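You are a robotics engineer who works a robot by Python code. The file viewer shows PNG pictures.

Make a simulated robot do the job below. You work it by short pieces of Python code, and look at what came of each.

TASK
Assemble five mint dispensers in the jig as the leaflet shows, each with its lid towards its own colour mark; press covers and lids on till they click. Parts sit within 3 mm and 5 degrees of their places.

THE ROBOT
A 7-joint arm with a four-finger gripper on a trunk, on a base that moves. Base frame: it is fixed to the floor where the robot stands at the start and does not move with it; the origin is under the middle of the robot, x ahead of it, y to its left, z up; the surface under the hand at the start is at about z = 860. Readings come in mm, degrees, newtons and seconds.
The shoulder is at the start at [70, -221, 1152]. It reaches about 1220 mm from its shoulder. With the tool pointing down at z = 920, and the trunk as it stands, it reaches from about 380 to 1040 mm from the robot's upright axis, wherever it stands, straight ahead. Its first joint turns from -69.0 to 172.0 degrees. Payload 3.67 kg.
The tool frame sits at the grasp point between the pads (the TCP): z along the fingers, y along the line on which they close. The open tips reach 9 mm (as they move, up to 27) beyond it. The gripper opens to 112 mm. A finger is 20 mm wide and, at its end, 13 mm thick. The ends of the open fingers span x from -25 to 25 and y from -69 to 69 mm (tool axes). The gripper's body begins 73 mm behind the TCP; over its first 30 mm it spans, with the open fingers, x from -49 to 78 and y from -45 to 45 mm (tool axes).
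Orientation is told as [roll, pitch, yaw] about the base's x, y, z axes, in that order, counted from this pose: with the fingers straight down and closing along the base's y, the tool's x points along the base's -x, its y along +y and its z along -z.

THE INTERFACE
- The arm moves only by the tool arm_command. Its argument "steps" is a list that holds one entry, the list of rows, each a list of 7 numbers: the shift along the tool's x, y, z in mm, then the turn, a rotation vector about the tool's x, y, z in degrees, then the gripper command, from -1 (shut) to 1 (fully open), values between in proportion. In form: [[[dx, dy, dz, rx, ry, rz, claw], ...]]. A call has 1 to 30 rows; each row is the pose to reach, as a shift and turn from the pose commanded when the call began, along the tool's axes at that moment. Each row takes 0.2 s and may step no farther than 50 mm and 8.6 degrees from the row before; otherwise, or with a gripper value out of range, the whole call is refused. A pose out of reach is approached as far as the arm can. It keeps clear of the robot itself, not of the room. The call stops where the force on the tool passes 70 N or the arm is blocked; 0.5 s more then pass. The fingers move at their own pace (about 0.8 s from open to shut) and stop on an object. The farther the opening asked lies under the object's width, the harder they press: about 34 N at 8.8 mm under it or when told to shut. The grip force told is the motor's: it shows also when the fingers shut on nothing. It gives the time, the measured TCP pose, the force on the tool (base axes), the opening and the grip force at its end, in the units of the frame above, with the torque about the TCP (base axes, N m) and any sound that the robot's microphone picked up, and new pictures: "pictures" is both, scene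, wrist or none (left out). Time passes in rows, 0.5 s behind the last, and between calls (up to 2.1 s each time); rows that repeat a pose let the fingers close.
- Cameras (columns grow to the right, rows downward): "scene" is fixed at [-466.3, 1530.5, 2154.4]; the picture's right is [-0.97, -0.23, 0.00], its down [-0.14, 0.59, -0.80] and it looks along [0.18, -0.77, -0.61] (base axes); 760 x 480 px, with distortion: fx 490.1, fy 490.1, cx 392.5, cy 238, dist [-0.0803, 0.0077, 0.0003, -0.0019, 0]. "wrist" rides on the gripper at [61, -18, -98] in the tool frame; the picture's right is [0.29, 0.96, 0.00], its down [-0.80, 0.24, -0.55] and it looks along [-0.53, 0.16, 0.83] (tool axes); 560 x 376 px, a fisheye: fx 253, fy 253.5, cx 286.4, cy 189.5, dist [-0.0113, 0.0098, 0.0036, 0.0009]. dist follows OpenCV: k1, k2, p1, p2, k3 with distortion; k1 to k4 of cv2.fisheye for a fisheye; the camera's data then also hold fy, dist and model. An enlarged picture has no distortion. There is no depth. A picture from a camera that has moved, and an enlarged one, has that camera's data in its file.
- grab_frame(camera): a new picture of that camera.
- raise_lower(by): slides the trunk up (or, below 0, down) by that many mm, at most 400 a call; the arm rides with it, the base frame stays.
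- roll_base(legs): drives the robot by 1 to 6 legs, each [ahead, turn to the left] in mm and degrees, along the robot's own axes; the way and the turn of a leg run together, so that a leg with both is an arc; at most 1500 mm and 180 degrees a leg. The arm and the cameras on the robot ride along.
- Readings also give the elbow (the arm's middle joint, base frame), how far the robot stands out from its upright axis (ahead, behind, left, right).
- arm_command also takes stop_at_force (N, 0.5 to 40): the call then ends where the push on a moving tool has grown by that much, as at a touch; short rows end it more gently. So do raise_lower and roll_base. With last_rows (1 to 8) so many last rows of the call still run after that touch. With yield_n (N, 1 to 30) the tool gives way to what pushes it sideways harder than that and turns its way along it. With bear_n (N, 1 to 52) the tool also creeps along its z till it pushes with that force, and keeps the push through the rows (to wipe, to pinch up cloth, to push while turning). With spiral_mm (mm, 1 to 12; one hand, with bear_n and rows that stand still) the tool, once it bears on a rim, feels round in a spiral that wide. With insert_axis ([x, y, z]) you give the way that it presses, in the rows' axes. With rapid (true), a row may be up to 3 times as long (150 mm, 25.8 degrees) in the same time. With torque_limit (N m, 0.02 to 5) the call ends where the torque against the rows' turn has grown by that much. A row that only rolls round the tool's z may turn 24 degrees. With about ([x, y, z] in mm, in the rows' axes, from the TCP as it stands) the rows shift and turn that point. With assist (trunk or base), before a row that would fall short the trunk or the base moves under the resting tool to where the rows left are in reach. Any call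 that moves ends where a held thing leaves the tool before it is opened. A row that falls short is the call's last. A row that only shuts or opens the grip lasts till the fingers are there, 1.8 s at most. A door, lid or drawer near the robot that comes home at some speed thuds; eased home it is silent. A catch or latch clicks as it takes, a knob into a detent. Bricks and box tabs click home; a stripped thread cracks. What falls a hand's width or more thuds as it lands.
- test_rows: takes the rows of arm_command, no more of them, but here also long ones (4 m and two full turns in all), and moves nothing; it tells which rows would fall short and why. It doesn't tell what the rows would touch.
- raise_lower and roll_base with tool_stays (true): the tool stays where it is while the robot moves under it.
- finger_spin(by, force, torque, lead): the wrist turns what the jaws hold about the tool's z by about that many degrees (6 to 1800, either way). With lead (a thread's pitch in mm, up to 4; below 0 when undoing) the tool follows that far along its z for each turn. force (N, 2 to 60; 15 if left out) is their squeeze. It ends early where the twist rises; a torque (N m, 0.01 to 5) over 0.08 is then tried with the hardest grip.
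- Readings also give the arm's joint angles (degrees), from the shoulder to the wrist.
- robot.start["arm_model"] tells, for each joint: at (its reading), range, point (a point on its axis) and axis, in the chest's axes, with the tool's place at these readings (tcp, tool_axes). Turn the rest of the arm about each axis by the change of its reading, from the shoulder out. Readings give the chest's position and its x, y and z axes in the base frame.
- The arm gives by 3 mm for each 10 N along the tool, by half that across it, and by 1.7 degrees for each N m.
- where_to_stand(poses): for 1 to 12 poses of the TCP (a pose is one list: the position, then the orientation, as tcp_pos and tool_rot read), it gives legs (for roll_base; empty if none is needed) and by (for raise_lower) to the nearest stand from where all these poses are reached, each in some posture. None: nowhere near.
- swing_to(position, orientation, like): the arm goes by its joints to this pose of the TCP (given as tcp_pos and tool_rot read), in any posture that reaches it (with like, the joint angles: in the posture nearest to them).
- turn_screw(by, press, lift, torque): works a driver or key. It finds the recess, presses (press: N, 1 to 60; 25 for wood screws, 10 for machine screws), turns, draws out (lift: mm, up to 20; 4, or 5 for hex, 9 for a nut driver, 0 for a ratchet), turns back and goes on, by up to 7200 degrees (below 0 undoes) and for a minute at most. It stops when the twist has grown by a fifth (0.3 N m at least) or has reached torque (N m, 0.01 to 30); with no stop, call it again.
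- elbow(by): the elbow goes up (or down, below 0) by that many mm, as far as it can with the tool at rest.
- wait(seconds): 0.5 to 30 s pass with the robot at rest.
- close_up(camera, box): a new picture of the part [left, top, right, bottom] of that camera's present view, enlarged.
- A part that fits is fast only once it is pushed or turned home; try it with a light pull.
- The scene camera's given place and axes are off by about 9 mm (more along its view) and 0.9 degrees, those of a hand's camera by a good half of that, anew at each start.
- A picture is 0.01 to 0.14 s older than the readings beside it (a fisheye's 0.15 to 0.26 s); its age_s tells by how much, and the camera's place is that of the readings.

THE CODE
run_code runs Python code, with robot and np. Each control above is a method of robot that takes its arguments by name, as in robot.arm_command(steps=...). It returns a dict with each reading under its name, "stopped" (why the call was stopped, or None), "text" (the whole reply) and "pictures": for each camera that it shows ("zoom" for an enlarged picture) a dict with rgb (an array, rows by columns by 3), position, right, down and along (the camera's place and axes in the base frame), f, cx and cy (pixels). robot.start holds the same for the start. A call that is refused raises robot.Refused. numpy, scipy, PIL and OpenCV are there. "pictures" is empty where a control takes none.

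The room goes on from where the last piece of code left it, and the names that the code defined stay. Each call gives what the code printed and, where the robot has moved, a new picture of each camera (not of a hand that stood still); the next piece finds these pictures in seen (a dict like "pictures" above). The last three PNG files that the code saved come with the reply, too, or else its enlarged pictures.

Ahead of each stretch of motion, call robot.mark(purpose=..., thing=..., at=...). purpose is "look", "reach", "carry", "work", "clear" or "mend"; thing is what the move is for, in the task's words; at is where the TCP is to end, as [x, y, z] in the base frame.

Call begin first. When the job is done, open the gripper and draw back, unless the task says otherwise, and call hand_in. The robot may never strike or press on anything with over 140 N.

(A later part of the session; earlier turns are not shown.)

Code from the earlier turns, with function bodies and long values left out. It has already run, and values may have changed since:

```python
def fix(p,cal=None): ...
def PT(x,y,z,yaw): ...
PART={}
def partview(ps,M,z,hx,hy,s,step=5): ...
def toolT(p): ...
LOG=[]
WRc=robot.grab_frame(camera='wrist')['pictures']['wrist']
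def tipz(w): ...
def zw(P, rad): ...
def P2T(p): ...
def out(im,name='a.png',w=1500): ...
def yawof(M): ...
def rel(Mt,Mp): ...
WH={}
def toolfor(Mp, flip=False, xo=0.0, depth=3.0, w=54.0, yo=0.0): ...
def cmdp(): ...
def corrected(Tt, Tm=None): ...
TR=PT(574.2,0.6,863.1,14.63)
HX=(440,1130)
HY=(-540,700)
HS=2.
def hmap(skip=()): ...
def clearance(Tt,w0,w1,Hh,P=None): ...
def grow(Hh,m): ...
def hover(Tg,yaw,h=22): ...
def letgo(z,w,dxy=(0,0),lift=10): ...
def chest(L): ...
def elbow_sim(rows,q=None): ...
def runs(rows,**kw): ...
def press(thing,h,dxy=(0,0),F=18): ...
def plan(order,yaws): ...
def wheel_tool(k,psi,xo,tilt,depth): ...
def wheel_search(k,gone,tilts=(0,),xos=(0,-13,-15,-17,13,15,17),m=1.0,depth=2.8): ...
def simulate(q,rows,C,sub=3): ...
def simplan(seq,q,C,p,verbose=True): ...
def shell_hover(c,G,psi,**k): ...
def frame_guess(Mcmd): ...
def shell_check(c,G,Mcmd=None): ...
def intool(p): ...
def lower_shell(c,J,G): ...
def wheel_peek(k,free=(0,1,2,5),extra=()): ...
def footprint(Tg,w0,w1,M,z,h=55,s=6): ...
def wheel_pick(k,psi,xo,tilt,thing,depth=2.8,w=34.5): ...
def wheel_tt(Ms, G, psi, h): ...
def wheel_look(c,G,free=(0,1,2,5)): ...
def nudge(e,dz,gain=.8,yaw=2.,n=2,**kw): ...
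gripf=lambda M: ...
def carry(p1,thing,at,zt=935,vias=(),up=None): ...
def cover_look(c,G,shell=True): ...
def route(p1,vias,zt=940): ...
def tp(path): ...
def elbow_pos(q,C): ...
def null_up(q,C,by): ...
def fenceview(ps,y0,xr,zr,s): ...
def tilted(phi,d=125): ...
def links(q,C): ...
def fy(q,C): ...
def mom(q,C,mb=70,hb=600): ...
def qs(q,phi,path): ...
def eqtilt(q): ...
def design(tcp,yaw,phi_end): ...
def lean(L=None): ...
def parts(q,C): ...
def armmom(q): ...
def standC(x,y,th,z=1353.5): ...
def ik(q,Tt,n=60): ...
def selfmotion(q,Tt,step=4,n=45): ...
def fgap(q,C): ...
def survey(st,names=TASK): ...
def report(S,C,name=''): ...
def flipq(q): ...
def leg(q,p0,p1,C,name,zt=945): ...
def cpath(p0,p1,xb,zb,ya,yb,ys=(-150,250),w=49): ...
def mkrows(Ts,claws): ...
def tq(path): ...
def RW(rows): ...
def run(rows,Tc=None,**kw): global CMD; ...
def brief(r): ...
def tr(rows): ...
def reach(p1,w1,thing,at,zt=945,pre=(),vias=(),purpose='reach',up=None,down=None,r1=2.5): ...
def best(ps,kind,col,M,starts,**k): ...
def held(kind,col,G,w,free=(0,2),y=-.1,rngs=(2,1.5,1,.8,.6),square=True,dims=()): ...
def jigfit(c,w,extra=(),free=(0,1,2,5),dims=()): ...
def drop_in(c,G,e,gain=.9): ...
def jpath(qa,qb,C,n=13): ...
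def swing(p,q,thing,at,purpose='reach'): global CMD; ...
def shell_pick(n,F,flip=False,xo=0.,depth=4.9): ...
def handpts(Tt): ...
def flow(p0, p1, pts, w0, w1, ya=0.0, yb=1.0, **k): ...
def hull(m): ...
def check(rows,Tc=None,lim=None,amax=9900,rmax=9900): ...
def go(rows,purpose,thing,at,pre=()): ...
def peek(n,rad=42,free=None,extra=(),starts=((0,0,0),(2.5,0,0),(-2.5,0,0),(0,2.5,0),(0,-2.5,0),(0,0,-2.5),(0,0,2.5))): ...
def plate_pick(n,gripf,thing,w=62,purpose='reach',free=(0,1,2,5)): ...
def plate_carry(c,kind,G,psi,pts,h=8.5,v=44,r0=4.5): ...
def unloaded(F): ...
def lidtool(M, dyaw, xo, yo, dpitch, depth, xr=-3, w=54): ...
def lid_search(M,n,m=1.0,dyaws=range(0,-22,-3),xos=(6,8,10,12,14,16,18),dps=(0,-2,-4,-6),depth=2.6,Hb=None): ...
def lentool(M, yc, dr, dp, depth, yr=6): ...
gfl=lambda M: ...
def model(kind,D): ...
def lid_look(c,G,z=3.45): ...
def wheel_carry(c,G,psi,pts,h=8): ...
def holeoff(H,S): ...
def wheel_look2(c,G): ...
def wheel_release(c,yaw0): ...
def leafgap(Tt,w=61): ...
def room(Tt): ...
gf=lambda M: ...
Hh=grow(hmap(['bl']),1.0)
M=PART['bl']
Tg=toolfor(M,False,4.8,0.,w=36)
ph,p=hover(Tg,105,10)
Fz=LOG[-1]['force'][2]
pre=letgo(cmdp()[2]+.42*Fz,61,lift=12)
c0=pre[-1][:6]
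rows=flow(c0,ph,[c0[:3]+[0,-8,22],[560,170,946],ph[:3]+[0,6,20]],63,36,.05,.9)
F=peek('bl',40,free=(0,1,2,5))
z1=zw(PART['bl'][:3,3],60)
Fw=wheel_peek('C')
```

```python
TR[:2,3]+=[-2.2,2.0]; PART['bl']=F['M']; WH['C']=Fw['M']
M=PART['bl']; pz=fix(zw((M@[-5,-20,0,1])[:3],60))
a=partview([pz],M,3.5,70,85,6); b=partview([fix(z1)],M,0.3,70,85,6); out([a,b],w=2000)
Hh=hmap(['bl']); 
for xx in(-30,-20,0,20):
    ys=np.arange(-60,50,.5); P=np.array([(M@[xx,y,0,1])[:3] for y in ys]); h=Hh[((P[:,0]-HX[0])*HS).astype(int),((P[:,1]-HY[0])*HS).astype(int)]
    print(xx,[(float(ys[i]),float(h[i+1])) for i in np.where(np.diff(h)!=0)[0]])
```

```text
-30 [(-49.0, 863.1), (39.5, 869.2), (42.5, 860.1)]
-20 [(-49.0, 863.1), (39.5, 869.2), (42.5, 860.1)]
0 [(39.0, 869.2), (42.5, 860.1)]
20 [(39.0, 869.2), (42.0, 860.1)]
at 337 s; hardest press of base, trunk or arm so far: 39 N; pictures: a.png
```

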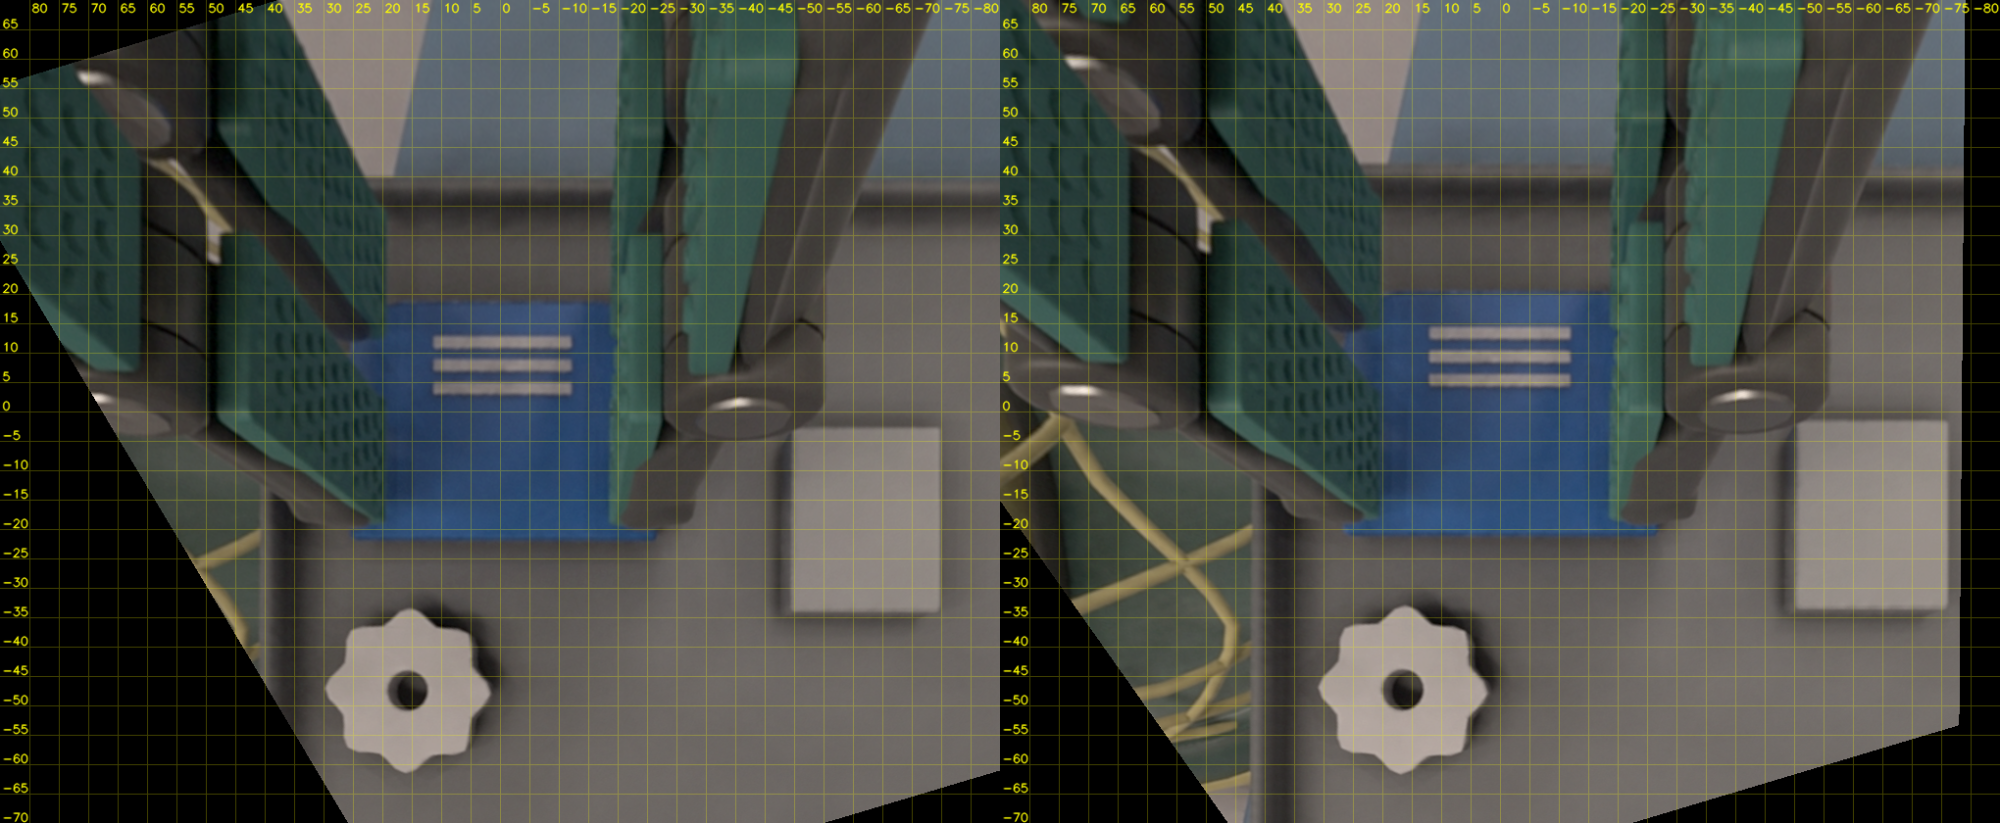

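```python
Tg=toolfor(M,False,4.8,1.3,w=35.5); p1=corrected(Tg); p0=cmdp(); print((p1-p0).round(2))
robot.mark(purpose='reach',thing='blue lid',at=[float(v) for v in p1[:3]])
rows=[np.r_[p0+(p1-p0)*f,36] for f in(.42,.76,.93,1)]
r=runs(rows,stop_at_force=9); Fz=r['force'][2]; print(Fz, toolT(WRc)[:3,3].round(2))
if 2.2<Fz<10 and not r['stopped']:
    p0=cmdp(); p1=p0.copy(); p1[:3]+=M[:3,1]*-5.6
    robot.mark(purpose='work',thing='blue lid',at=[float(v) for v in p1[:3]])
    r=runs([np.r_[p0+(p1-p0)*f,36] for f in(.3,.7,1)])
    PART['bl']=M@PT(0,-5,0,0); F=peek('bl',40,free=(0,1,2,5)); print(rel(M,F['M']))
```

```text
[ -0.96   0.53 -11.92   0.     0.     0.1 ]
t 337.6 [508.2, 8.0, 896.4] [0.1, -0.3, 104.7] F [1.0, -0.5, 5.1] Tq [-0.06, 0.0, 0.02] w 35.4 g 0.3 el -300.6  []
t 338.1 [508.2, 8.0, 896.4] [0.1, -0.3, 104.7] F [0.9, 0.1, 5.3] Tq [-0.07, -0.01, -0.01] w 35.4 g 0.3 el -300.6  ['mean force: [0.5, -0.09, 5.3]']
   meas-cmd [ 0.93  2.08  2.86  0.03 -0.33 -0.24]
5.3 [508.54   9.68 896.86]
t 339.0 [512.1, 9.2, 897.4] [0.2, -0.3, 104.7] F [-2.6, -0.3, 7.8] Tq [-0.02, 0.04, -0.02] w 35.4 g 0.5 el -297.2  []
t 339.5 [512.2, 9.3, 897.4] [0.2, -0.3, 104.7] F [-2.2, -0.8, 6.4] Tq [-0.07, 0.03, -0.02] w 35.4 g 0.1 el -297.2  ['mean force: [-1.86, -0.16, 6.71]']
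   meas-cmd [-0.7   0.13  3.84  0.32 -0.22 -0.25]
   scores [84, 40, 84, 84, 66, 84, 40]
bl pos [511.35   3.89 869.37] yaw 104.75 tilt 0.0 (n [0. 0. 1.]) n 84 med 0.01 inl 1.00
part in target frame [-1.43 -3.45  0.33] rot [ 0.    0.   -0.21]
[-1.4338578  -3.45005674  0.32835231  0.          0.         -0.21055814]
at 340 s; hardest press of base, trunk or arm so far: 39 N; pictures: scene, wrist, 1602_zoom.png
```

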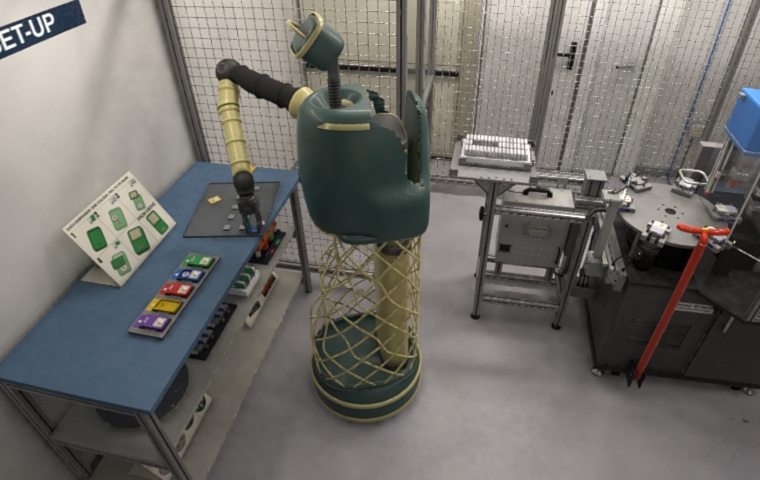

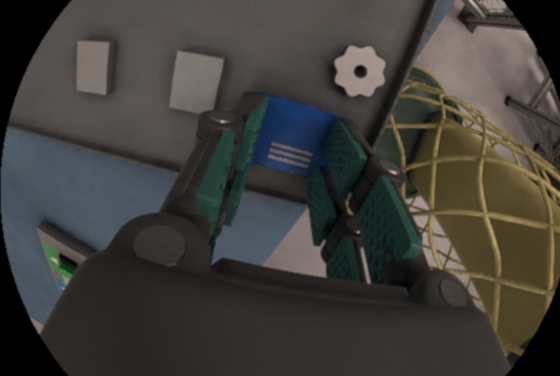

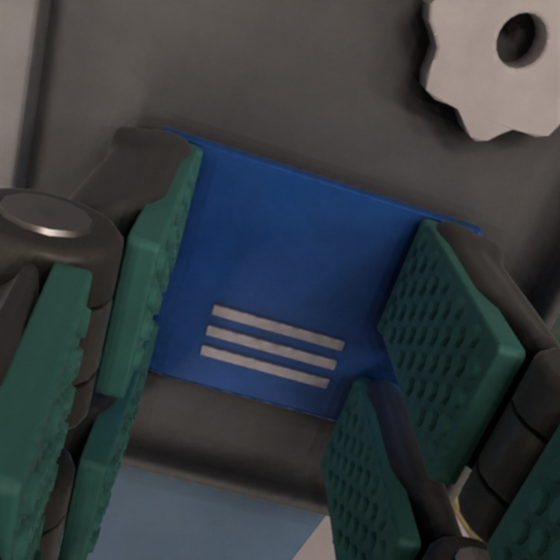

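```python
M2=F['M']; Fw2=wheel_peek('C'); pz=fix(zw((M2@[-5,-8,0,1])[:3],66))
a=partview([pz],M2,3.5,50,80,6); b=partview([pz],M2,0.2,50,80,6); out([a,b],w=2000)
print(np.linalg.inv(M)@WH['C'][:,3], np.linalg.inv(M2)@Fw2['M'][:,3])
```

```text
C pos [504.43 -46.98 869.61] yaw 13.42 tilt 0.0 (n [0. 0. 1.]) n 132 med 0.03 inl 1.00
[-47.31520778  16.67421482  -0.20832964   1.        ] [-47.42634537  19.64393158   0.23905386   1.        ]
at 340 s; hardest press of base, trunk or arm so far: 39 N; pictures: a.png
```

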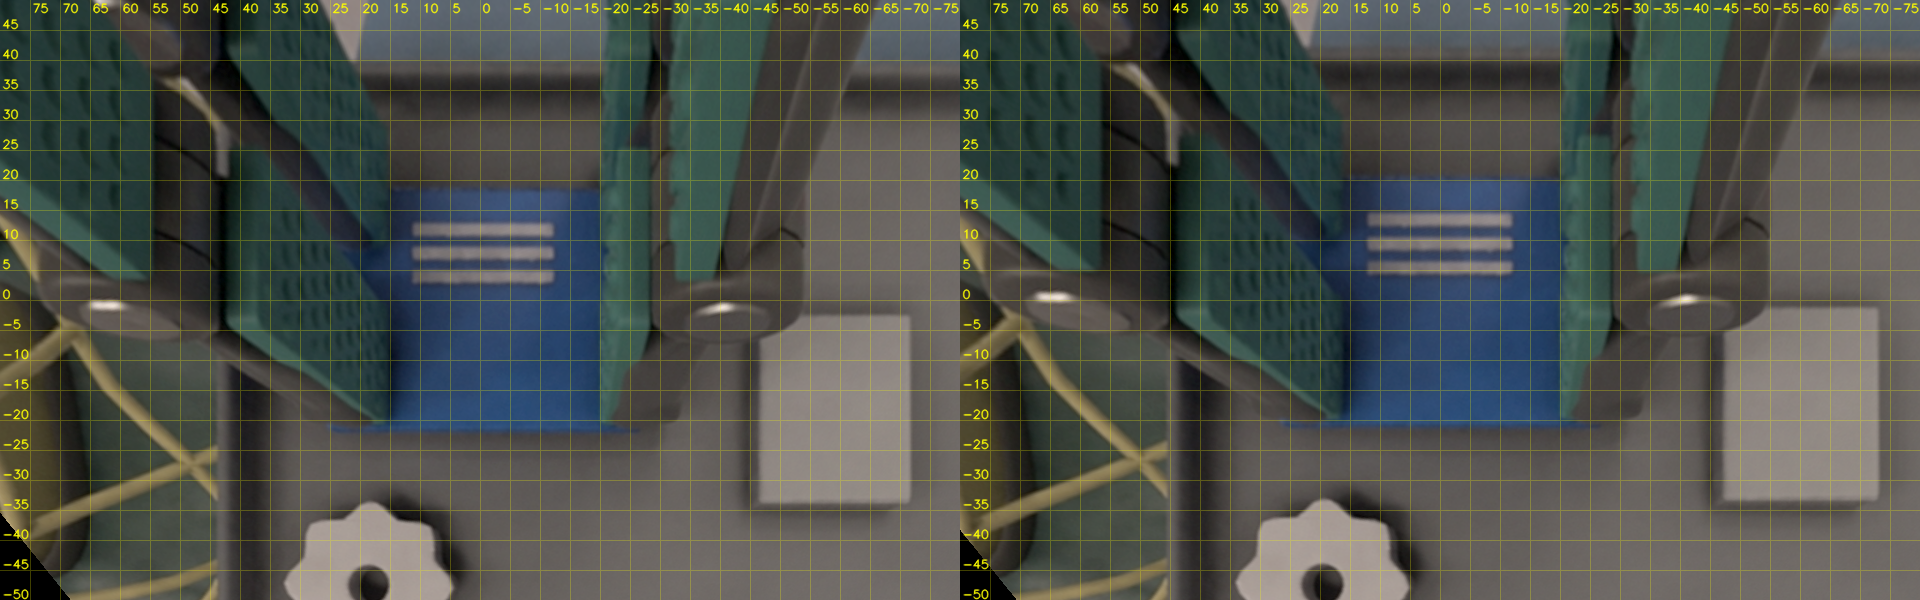

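```python
p0=cmdp(); p1=p0.copy(); p1[:3]+=M[:3,1]*-2.0; p2=p1.copy(); p2[2]+=4.6; p2[:3]+=M[:3,1]*1.8; p15=p1.copy(); p15[2]+=3.4; p15[:3]+=M[:3,1]*.8
robot.mark(purpose='work',thing='blue lid',at=[float(v) for v in p1[:3]])
r=run([np.r_[(p0+p1)/2,36],np.r_[p1,36]])
robot.mark(purpose='reach',thing='blue lid',at=[float(v) for v in p2[:3]-[0,0,5]])
r=runs([np.r_[p15,36],np.r_[p2,40],np.r_[p2,59.5],np.r_[p2,59.5]])
PART['bl']=M2@PT(0,-1.5,0,0); F=peek('bl',40,free=(0,1,2,5)); M3=F['M']; Fw3=wheel_peek('C'); print(np.linalg.inv(M3)@Fw3['M'][:,3]); print('lid in tool',(np.linalg.inv(toolT(WRc))@M3)[:3,3].round(2), tipz(r['grip_width']))
pz=fix(zw((M3@[-5,-2,0,1])[:3],66)); a=partview([pz],M3,3.5,50,80,6); b=partview([pz],M3,0.2,50,80,6); out([a,b],w=2000)
```

```text
t 340.1 [514.6, 9.9, 896.9] [0.2, -0.3, 104.7] F [-2.7, -1.3, 7.3] Tq [-0.07, 0.0, 0.01] w 35.4 g 0.2 el -297.2  []
t 341.2 [513.1, 10.4, 899.1] [0.2, -0.3, 104.7] F [-0.2, -0.1, 0.5] Tq [0.0, 0.05, -0.01] w 59.5 g 0.1 el -301.4  ['mean force: [-0.11, 0.33, 0.75]']
t 341.7 [513.1, 10.4, 899.1] [0.2, -0.3, 104.7] F [0.2, -0.3, 0.5] Tq [0.0, 0.01, -0.01] w 59.5 g 0.0 el -301.4  ['mean force: [0.09, -0.31, -0.26]']
   meas-cmd [-0.19  1.81  1.6   0.32 -0.37 -0.22]
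   scores [129, 129, 76, 131, 129, 76, 129]
bl pos [512.4    5.72 869.79] yaw 104.86 tilt 0.0 (n [0. 0. 1.]) n 140 med 0.03 inl 0.96
C pos [503.81 -45.73 869.7 ] yaw 13.46 tilt 0.0 (n [0. 0. 1.]) n 132 med 0.03 inl 1.00
[-47.51795016  21.50101203  -0.0865967    1.        ]
lid in tool [ 5.06  1.76 30.39] 25.011521110465672
at 342 s; hardest press of base, trunk or arm so far: 39 N; pictures: scene, wrist, a.png
```

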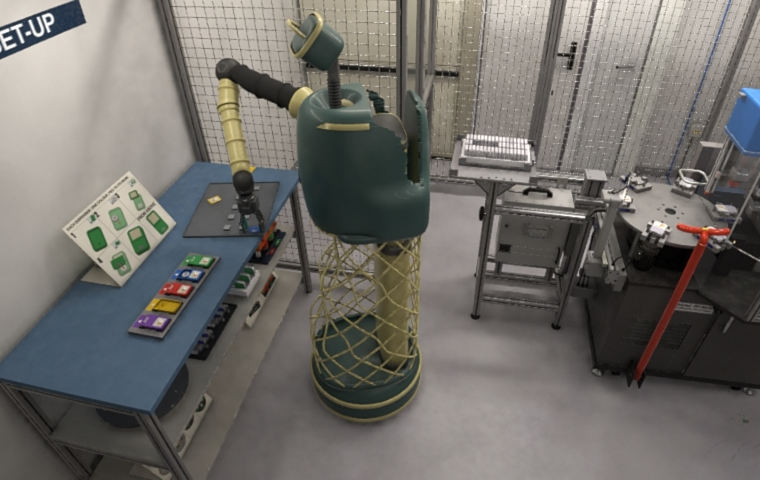

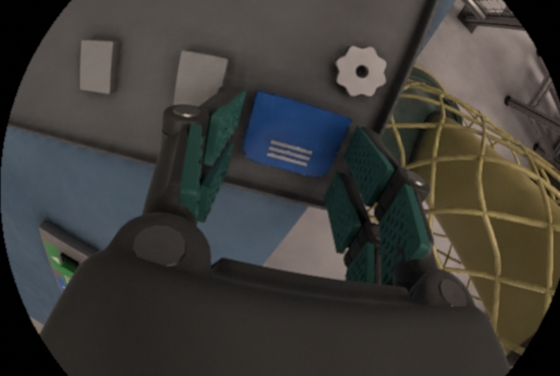

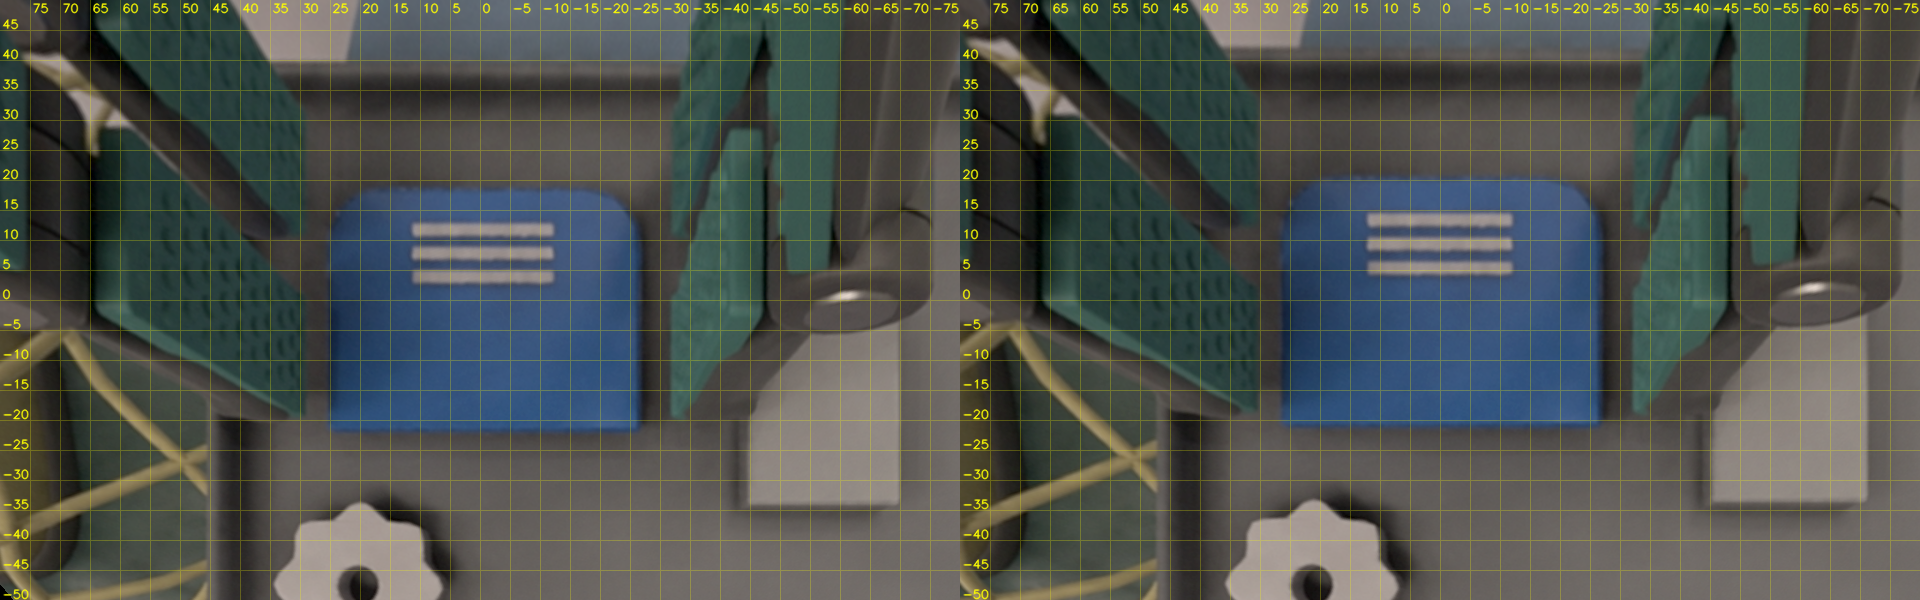

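```python
PART['bl']=M3
gripf=lambda M_: toolfor(M_,False,4.8,3.0)
H=plate_pick('bl',gripf,'blue lid',w=59); G=H['G']
```

```text
move [-1.86 -0.55 -7.72  0.    0.   -0.09] 3
t 342.6 [511.1, 9.5, 890.9] [0.2, -0.3, 104.7] F [-0.7, -0.4, 0.7] Tq [0.0, 0.0, -0.05] w 59.5 g 0.0 el -295.0  []
t 343.1 [511.1, 9.5, 891.0] [0.2, -0.3, 104.7] F [0.3, -0.4, 0.6] Tq [0.01, 0.03, -0.01] w 59.5 g 0.1 el -295.0  ['mean force: [0.26, -0.29, -0.36]']
   meas-cmd [-0.56  0.34  1.24  0.27 -0.41 -0.14]
   scores [133, 76, 133, 133, 78, 133, 76]
bl pos [512.8    4.05 870.  ] yaw 104.99 tilt 0.0 (n [0. 0. 1.]) n 140 med 0.05 inl 0.97
held: pos [ 5.3  -0.75 22.13] x-axis [-1.      0.004   0.0071] normal [-0.0071  0.0048 -1.    ] n 270 med 0.04 inl 0.98 
trim [ 0.69 -0.17  0.52  0.    0.    0.09]
t 344.2 [511.9, 8.6, 891.4] [-0.2, -0.4, 104.7] F [0.1, -0.9, 0.3] Tq [0.03, 0.01, -0.04] w 54.0 g 26.8 el -296.9  ['mean force: [0.27, -0.4, 0.02]']
t 344.7 [511.9, 8.6, 891.4] [-0.2, -0.4, 104.7] F [0.8, -0.7, -0.6] Tq [0.0, 0.02, 0.02] w 54.0 g 26.0 el -296.9  ['mean force: [-0.18, 0.1, -0.22]']
   meas-cmd [-0.02  1.47  0.07 -0.16 -0.49 -0.29]
planned [ 4.8   0.   22.69] [ 0. -0. -1.]
held: pos [ 4.69 -0.   22.56] x-axis [-0.9999  0.0051  0.0098] normal [-0.0098 -0.0053 -0.9999] n 239 med 0.03 inl 0.95 
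depth at pads [np.float64(3.12), np.float64(3.41), np.float64(2.86), np.float64(3.15)]
at 345 s; hardest press of base, trunk or arm so far: 39 N; pictures: scene, wrist, 1630_zoom.png, 1631_zoom.png, 1632_zoom.png
```

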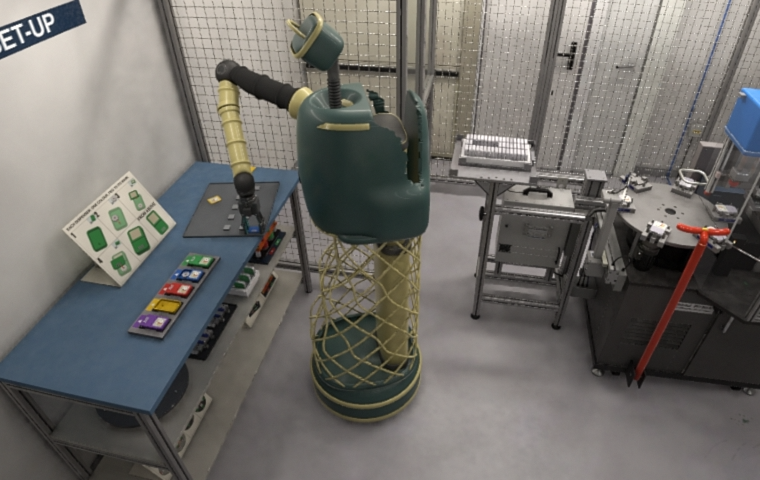

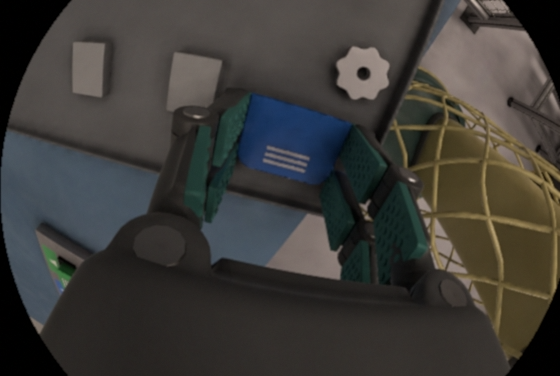

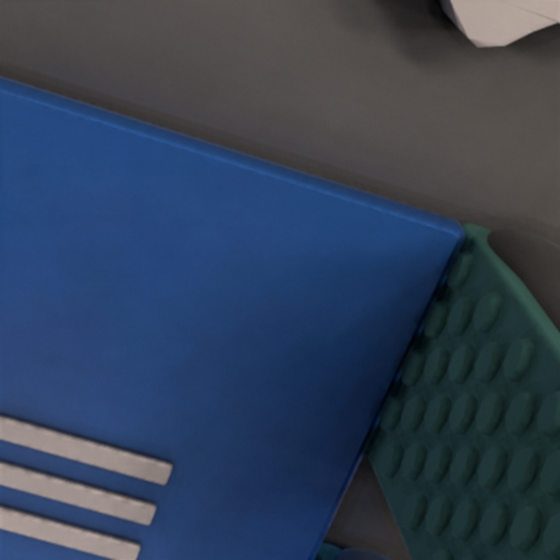

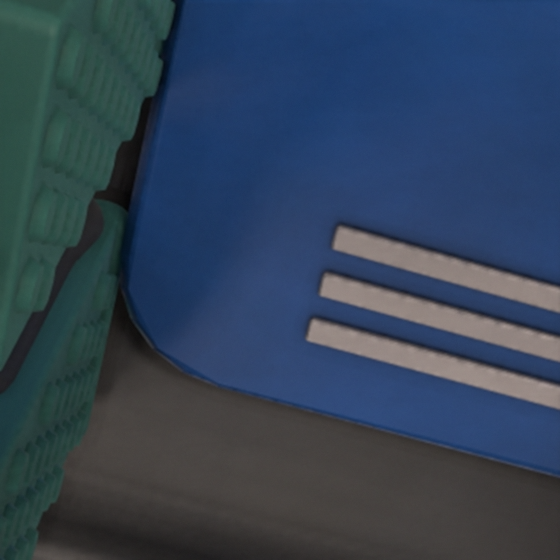

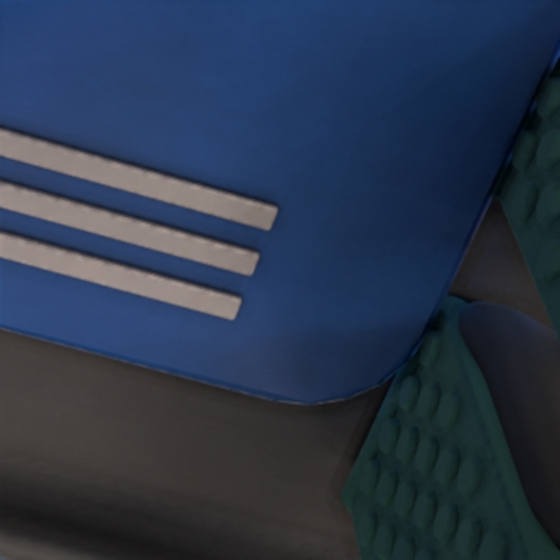

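```python
G0=G.copy()
H=plate_carry('blue','lid',G,2,[[545,110,940],[600,250,948]])
print('pick G',G0[:3,3].round(2),G0[:3,0].round(4),G0[:3,2].round(4))
C,e=lid_look('blue',G0)
```

```text
[646.8  350.21 921.01  -0.3   -0.56   1.74]
17 [[512.5, 9.9, 895.8], [515.3, 18.4, 903.3], [519.6, 31.7, 910.5], [525.9, 51.1, 918.7]]
check 18 gap 222 max ahead 9038 right 6434 over hull -971 end q [ 97.  17.  56.  98. -87. -58. 101.] least margin j4 7
   leaflet 193 wall 412 low 869
t 348.6 [648.7, 351.0, 921.1] [-0.3, -0.6, 1.9] F [-0.6, -0.8, -0.3] Tq [0.01, 0.02, 0.01] w 54.0 g 26.5 el -52.9  []
t 349.1 [648.4, 351.1, 921.6] [-0.3, -0.6, 1.9] F [-0.1, 0.0, -0.4] Tq [0.01, -0.01, 0.03] w 54.0 g 26.4 el -52.9  ['mean force: [-0.07, 0.37, 0.2]']
   meas-cmd [ 1.29  1.31  1.04  0.   -0.23  0.23]
held: pos [ 4.57 -0.06 22.77] x-axis [-0.9998  0.0097  0.0169] normal [-0.017  -0.0147 -0.9997] n 244 med 0.05 inl 0.95 
pick G [ 4.69 -0.   22.56] [-0.9999  0.0051  0.0098] [-0.0098 -0.0053 -0.9999]
   scores [135, 89, 135, 89, 136, 112]
jig blue pos [619.64 350.49 875.06] yaw 2.02 tilt 0.0 (n [0. 0. 1.]) n 172 med 0.08 inl 0.79
   scores [96, 96, 96]
 cover in pocket part in target frame [-0.21 -0.77  0.45] rot [0.   0.   0.12]
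 lid via cover part in target frame [1.65 0.58 8.61] rot [-0.   -0.23  0.13]
 lid via pocket part in target frame [ 1.44 -0.1   8.61] rot [ 0.   -0.23  0.24]
  pocket in cmd frame [618.36 349.19 874.02]
at 349 s; hardest press of base, trunk or arm so far: 39 N; pictures: scene, wrist, 1647_zoom.png, 1648_zoom.png, 1649_zoom.png
```

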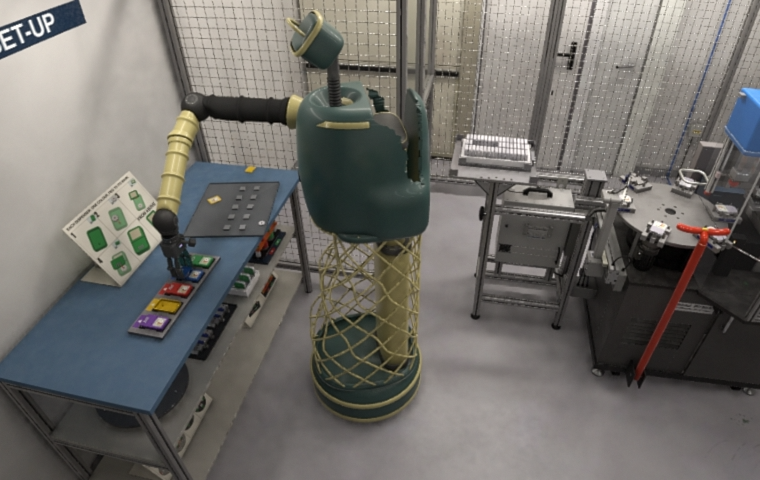

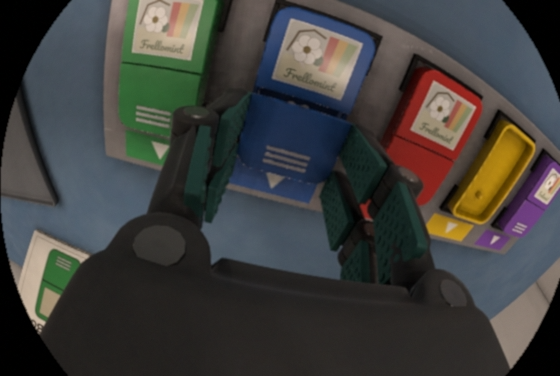

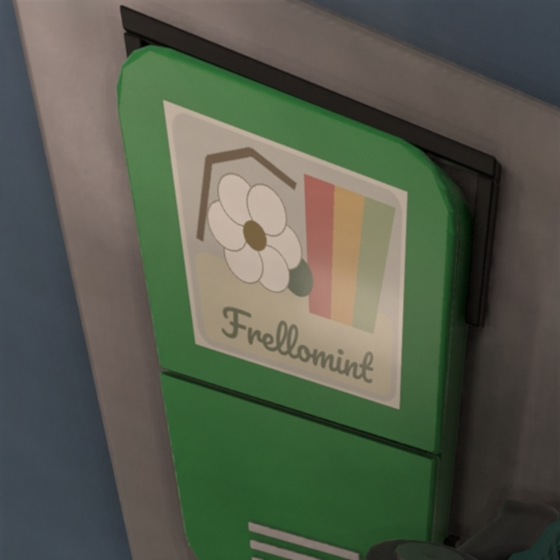

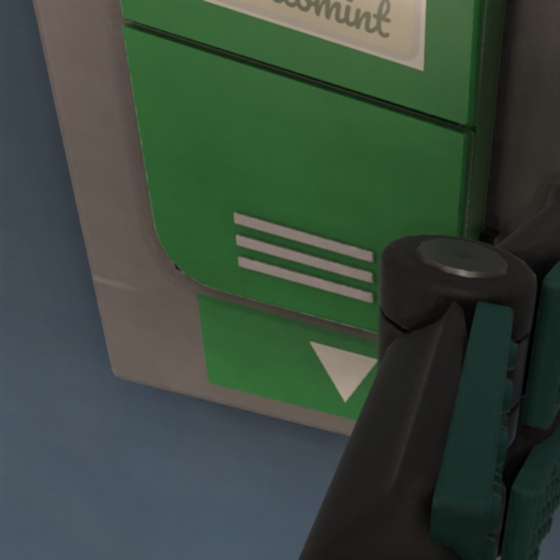

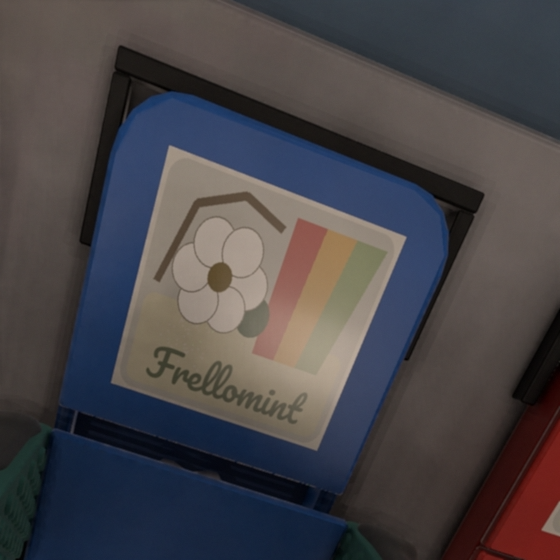

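```python
robot.mark(purpose='carry',thing='blue lid',at=[float(v) for v in cmdp()[:3]-[1.3,.4,8.6]])
r=nudge([1.35,.45],4.5,gain=.85)
H=held('lid','blue',G0,54,free=(0,1,2,3,4,5),square=False)
C,e=lid_look('blue',G0)
```

```text
nudge [-1.13 -0.42 -4.5 ]
t 349.7 [647.2, 351.6, 916.2] [-0.3, -0.6, 2.0] F [-0.5, -0.8, 0.0] Tq [0.01, -0.03, 0.01] w 54.0 g 26.5 el -50.6  []
t 350.2 [647.1, 351.5, 916.3] [-0.3, -0.6, 2.0] F [0.1, 0.6, 0.1] Tq [-0.02, 0.0, -0.01] w 54.0 g 27.1 el -50.6  ['mean force: [0.09, 0.27, -0.27]']
   meas-cmd [ 1.49  0.59  0.64  0.04 -0.21  0.23]
held: pos [ 4.54 -0.05 22.83] x-axis [-0.9998  0.0097  0.018 ] normal [-0.0182 -0.0157 -0.9997] n 244 med 0.05 inl 0.95 
   scores [144, 91, 144, 91, 144, 117]
jig blue pos [620.1  349.88 875.32] yaw 2.01 tilt 0.0 (n [0. 0. 1.]) n 173 med 0.08 inl 0.83
   scores [96, 96, 96]
 cover in pocket part in target frame [-0.23 -0.76  0.45] rot [0.   0.   0.12]
 lid via cover part in target frame [0.25 0.12 3.45] rot [ 0.04 -0.21  0.13]
 lid via pocket part in target frame [ 0.03 -0.55  3.45] rot [ 0.04 -0.21  0.25]
  pocket in cmd frame [618.61 349.29 874.68]
at 350 s; hardest press of base, trunk or arm so far: 39 N; pictures: scene, wrist, 1663_zoom.png, 1664_zoom.png, 1665_zoom.png
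```

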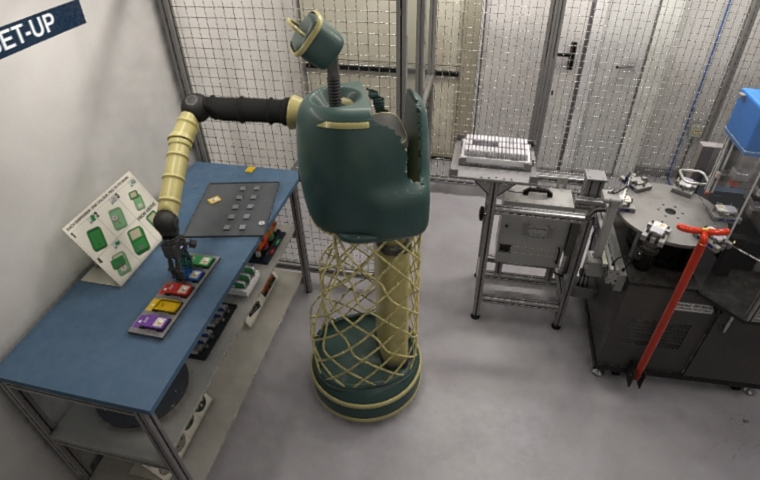

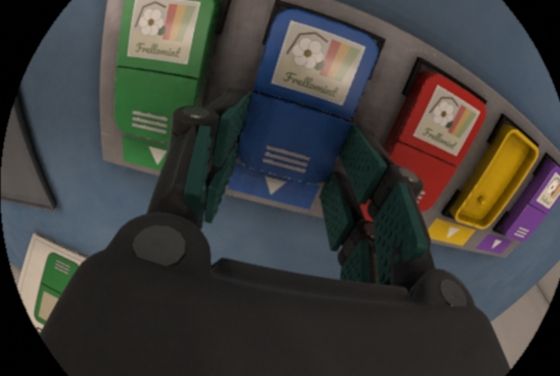

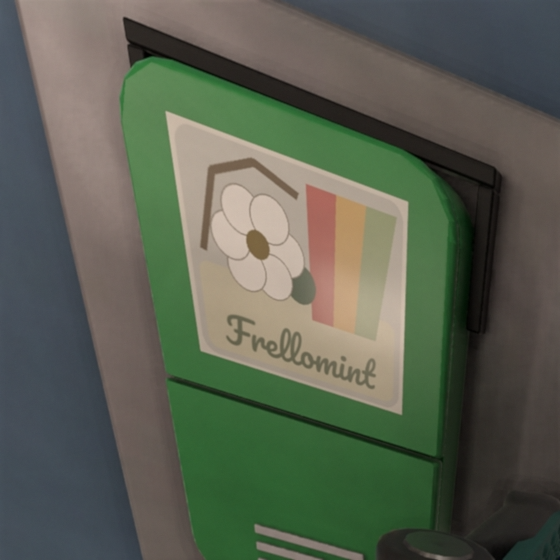

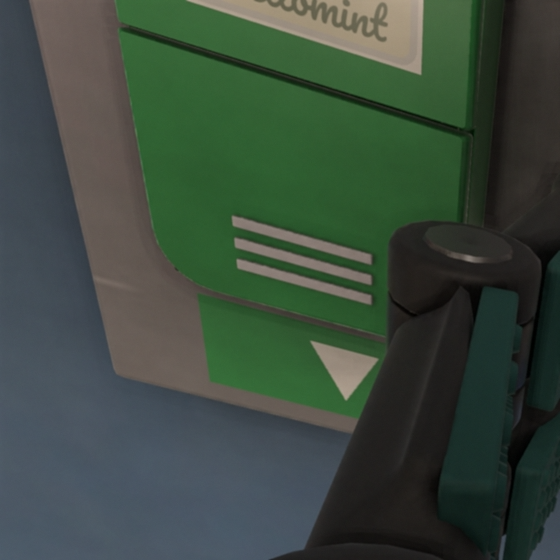

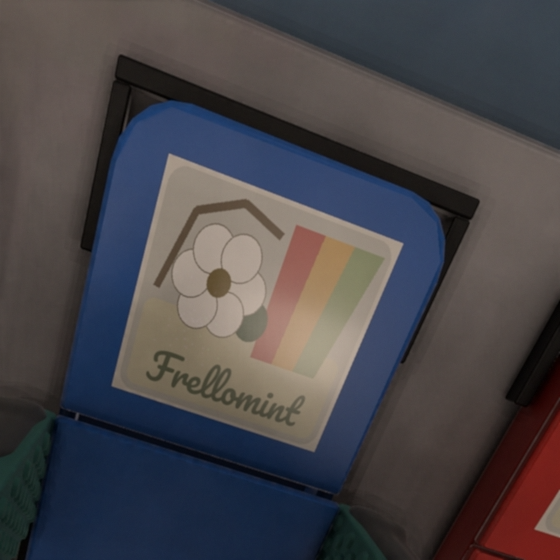

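```python
r=press('blue lid',3.5,(0.1,0),F=19); Fz=r['force'][2]; print(r['text'][:700])
```

```text
t 351.7 [645.7, 351.3, 912.7] [-0.2, -0.5, 2.0] F [0.4, -1.6, 12.1] Tq [-0.03, 0.18, -0.01] w 54.0 g 26.5 el -49.4  ['heard: snap']
clock: 351.7
tcp_pos: [645.7, 351.3, 912.7]
tool_rot: [-0.2, -0.5, 2.0]
force: [0.4, -1.6, 12.1]
ft_torque: [-0.03, 0.18, -0.01]
grip_width: 54.0
grasp_force: 26.5
joint angles: [96.0, 16.6, 55.5, 97.2, -88.3, -57.2, 100.3]
elbow: [692.8, -49.4, 1395.9]
joints allow a turn about the tool's z of: [70.0, -270.0]
trunk travel left (down, up): [-811.0, 29.0]
robot x, y, heading: [30.3, 26.7, 24.1]
stands out: [748.0, 280.0, 300.0, 430.0]
chest position: [27.8, 28.1, 1363.2]
chest axes: [[0.9141, 0.4055, 0.0004], [-0.4055, 0.9141, 0.0005], [-0.0002, -0.0007, 1.0]]
heard: snap
hardest press of base, trunk or arm so far: 39 N
stops so far: 1
at 352 s; hardest press of base, trunk or arm so far: 39 N; pictures: scene, wrist
```

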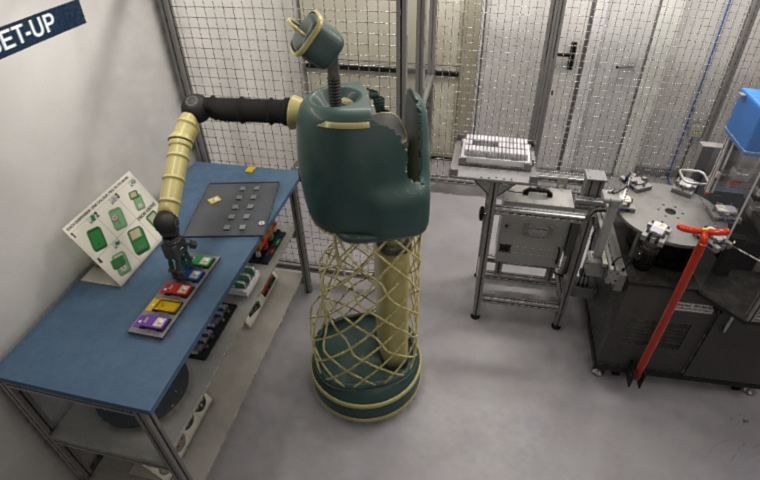

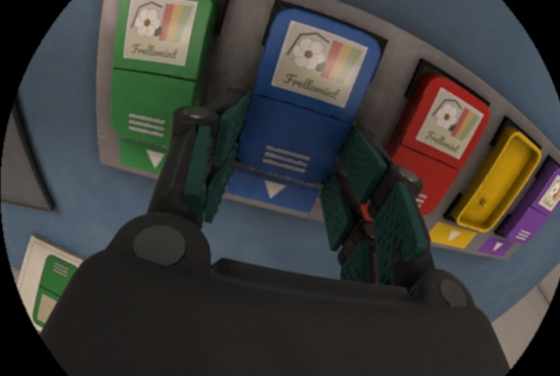

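```python
with unloaded(.42*Fz):
    C,e=lid_look('blue',G0)
res=wheel_search('C',[],xos=(0,13,15,17,-13,-15,-17),m=1.5,depth=3.0)
import collections
d=collections.defaultdict(list)
for psi,xo,t,c,ph_ in res: d[xo].append((psi,ph_))
for xo in d: print(xo,d[xo])
print(yawof(WH['C']), WH['C'][:3,3])
```

```text
scores [148, 87, 148, 87, 148, 121]
jig blue pos [620.35 350.91 875.02] yaw 2.03 tilt 0.0 (n [0. 0. 1.]) n 163 med 0.07 inl 0.91
   scores [96, 96, 96]
 cover in pocket part in target frame [-0.38 -0.71  0.45] rot [0.   0.   0.13]
 lid via cover part in target frame [ 0.1  -0.04 -0.43] rot [ 0.14 -0.1   0.14]
 lid via pocket part in target frame [-0.28 -0.65 -0.43] rot [ 0.14 -0.1   0.27]
  pocket in cmd frame [618.97 349.42 873.95]
-13 [(-180, 9), (-177, 12), (-174, 15), (-171, 18), (-168, 21), (-165, -21), (-162, -18), (-159, -15), (-156, -12), (-153, -9), (-150, -6), (-147, -3), (177, 6)]
-15 [(-180, 9), (-177, 12), (-174, 15), (-171, 18), (-168, 21), (-165, -21), (-162, -18), (-159, -15), (-156, -12), (-153, -9), (-150, -6), (-147, -3), (-144, 0), (171, 0), (174, 3), (177, 6)]
-17 [(-180, 9), (-177, 12), (-174, 15), (-171, 18), (-168, 21), (-165, -21), (-162, -18), (-159, -15), (-156, -12), (-153, -9), (-150, -6), (-147, -3), (-144, 0), (-141, 3), (-138, 6), (165, -6), (168, -3), (171, 0), (174, 3), (177, 6)]
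17 [(-15, -6), (-12, -3), (-9, 0), (-6, 3), (-3, 6), (0, 9), (3, 12), (6, 15), (9, 18), (12, 21), (15, -21), (18, -18), (21, -15), (24, -12), (27, -9), (30, -6), (33, -3), (36, 0), (39, 3), (42, 6)]
15 [(-9, 0), (-6, 3), (-3, 6), (0, 9), (3, 12), (6, 15), (9, 18), (12, 21), (15, -21), (18, -18), (21, -15), (24, -12), (27, -9), (30, -6), (33, -3), (36, 0)]
13 [(-3, 6), (0, 9), (3, 12), (6, 15), (9, 18), (12, 21), (15, -21), (18, -18), (21, -15), (24, -12), (27, -9), (30, -6), (33, -3)]
13.380840108271181 [503.75103202 -45.63233612 868.83183835]
at 352 s; hardest press of base, trunk or arm so far: 39 N; pictures: 1674_zoom.png, 1675_zoom.png, 1676_zoom.png
```

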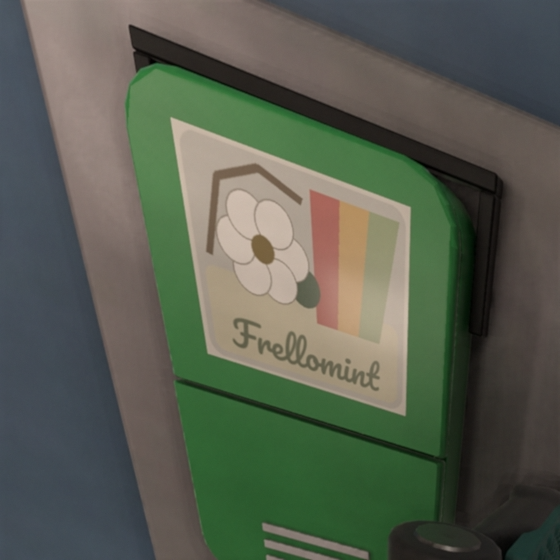

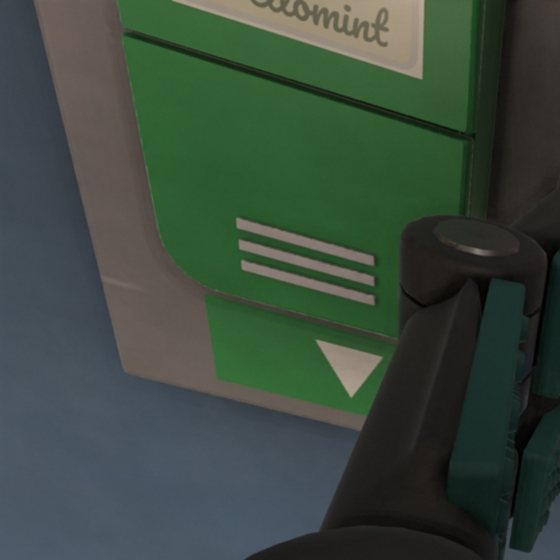

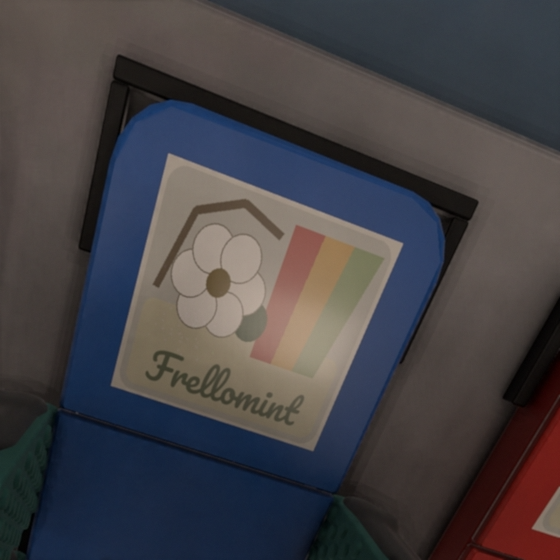

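```python
Tg=wheel_tool('C',-9,16.5,0,3.0); ph,p=hover(Tg,-9,16); print(ph.round(1))
pre=letgo(cmdp()[2]+.42*Fz,61,lift=12); c0=pre[-1][:6]
rows=flow(c0,ph,[c0[:3]+[-2,-10,20],[590,150,946],ph[:3]+[2,8,22]],63,33.5,.05,.9); print(len(rows))
g,m=report(elbow_sim(pre+rows+[np.r_[p,33]]),chest(LOG[-1])); t=tr(pre+rows+[np.r_[p,33]]); print(t); print(np.array([room(P2T(x)) for x in rows]).min(0))
if 'every row' in t and g>100:
    r=go(rows,'reach','wheel',p,pre)
    Fw=wheel_peek('C'); WH['C']=Fw['M']; print('wheel in tool',(np.linalg.inv(toolT(WRc))@WH['C'])[:3,3].round(2))
```

```text
[520.  -48.2 908.8   0.    0.   -9. ]
11
      16 gap 94 max ahead 9058 right 7544 over hull -958 end q [ 104.   58.   33.  138. -122.  -55.  119.] least margin j4 5
every row is in reach
[202.94632928 416.41697678 881.8116372 ]
at 352 s; hardest press of base, trunk or arm so far: 39 N; pictures: scene, wrist
```

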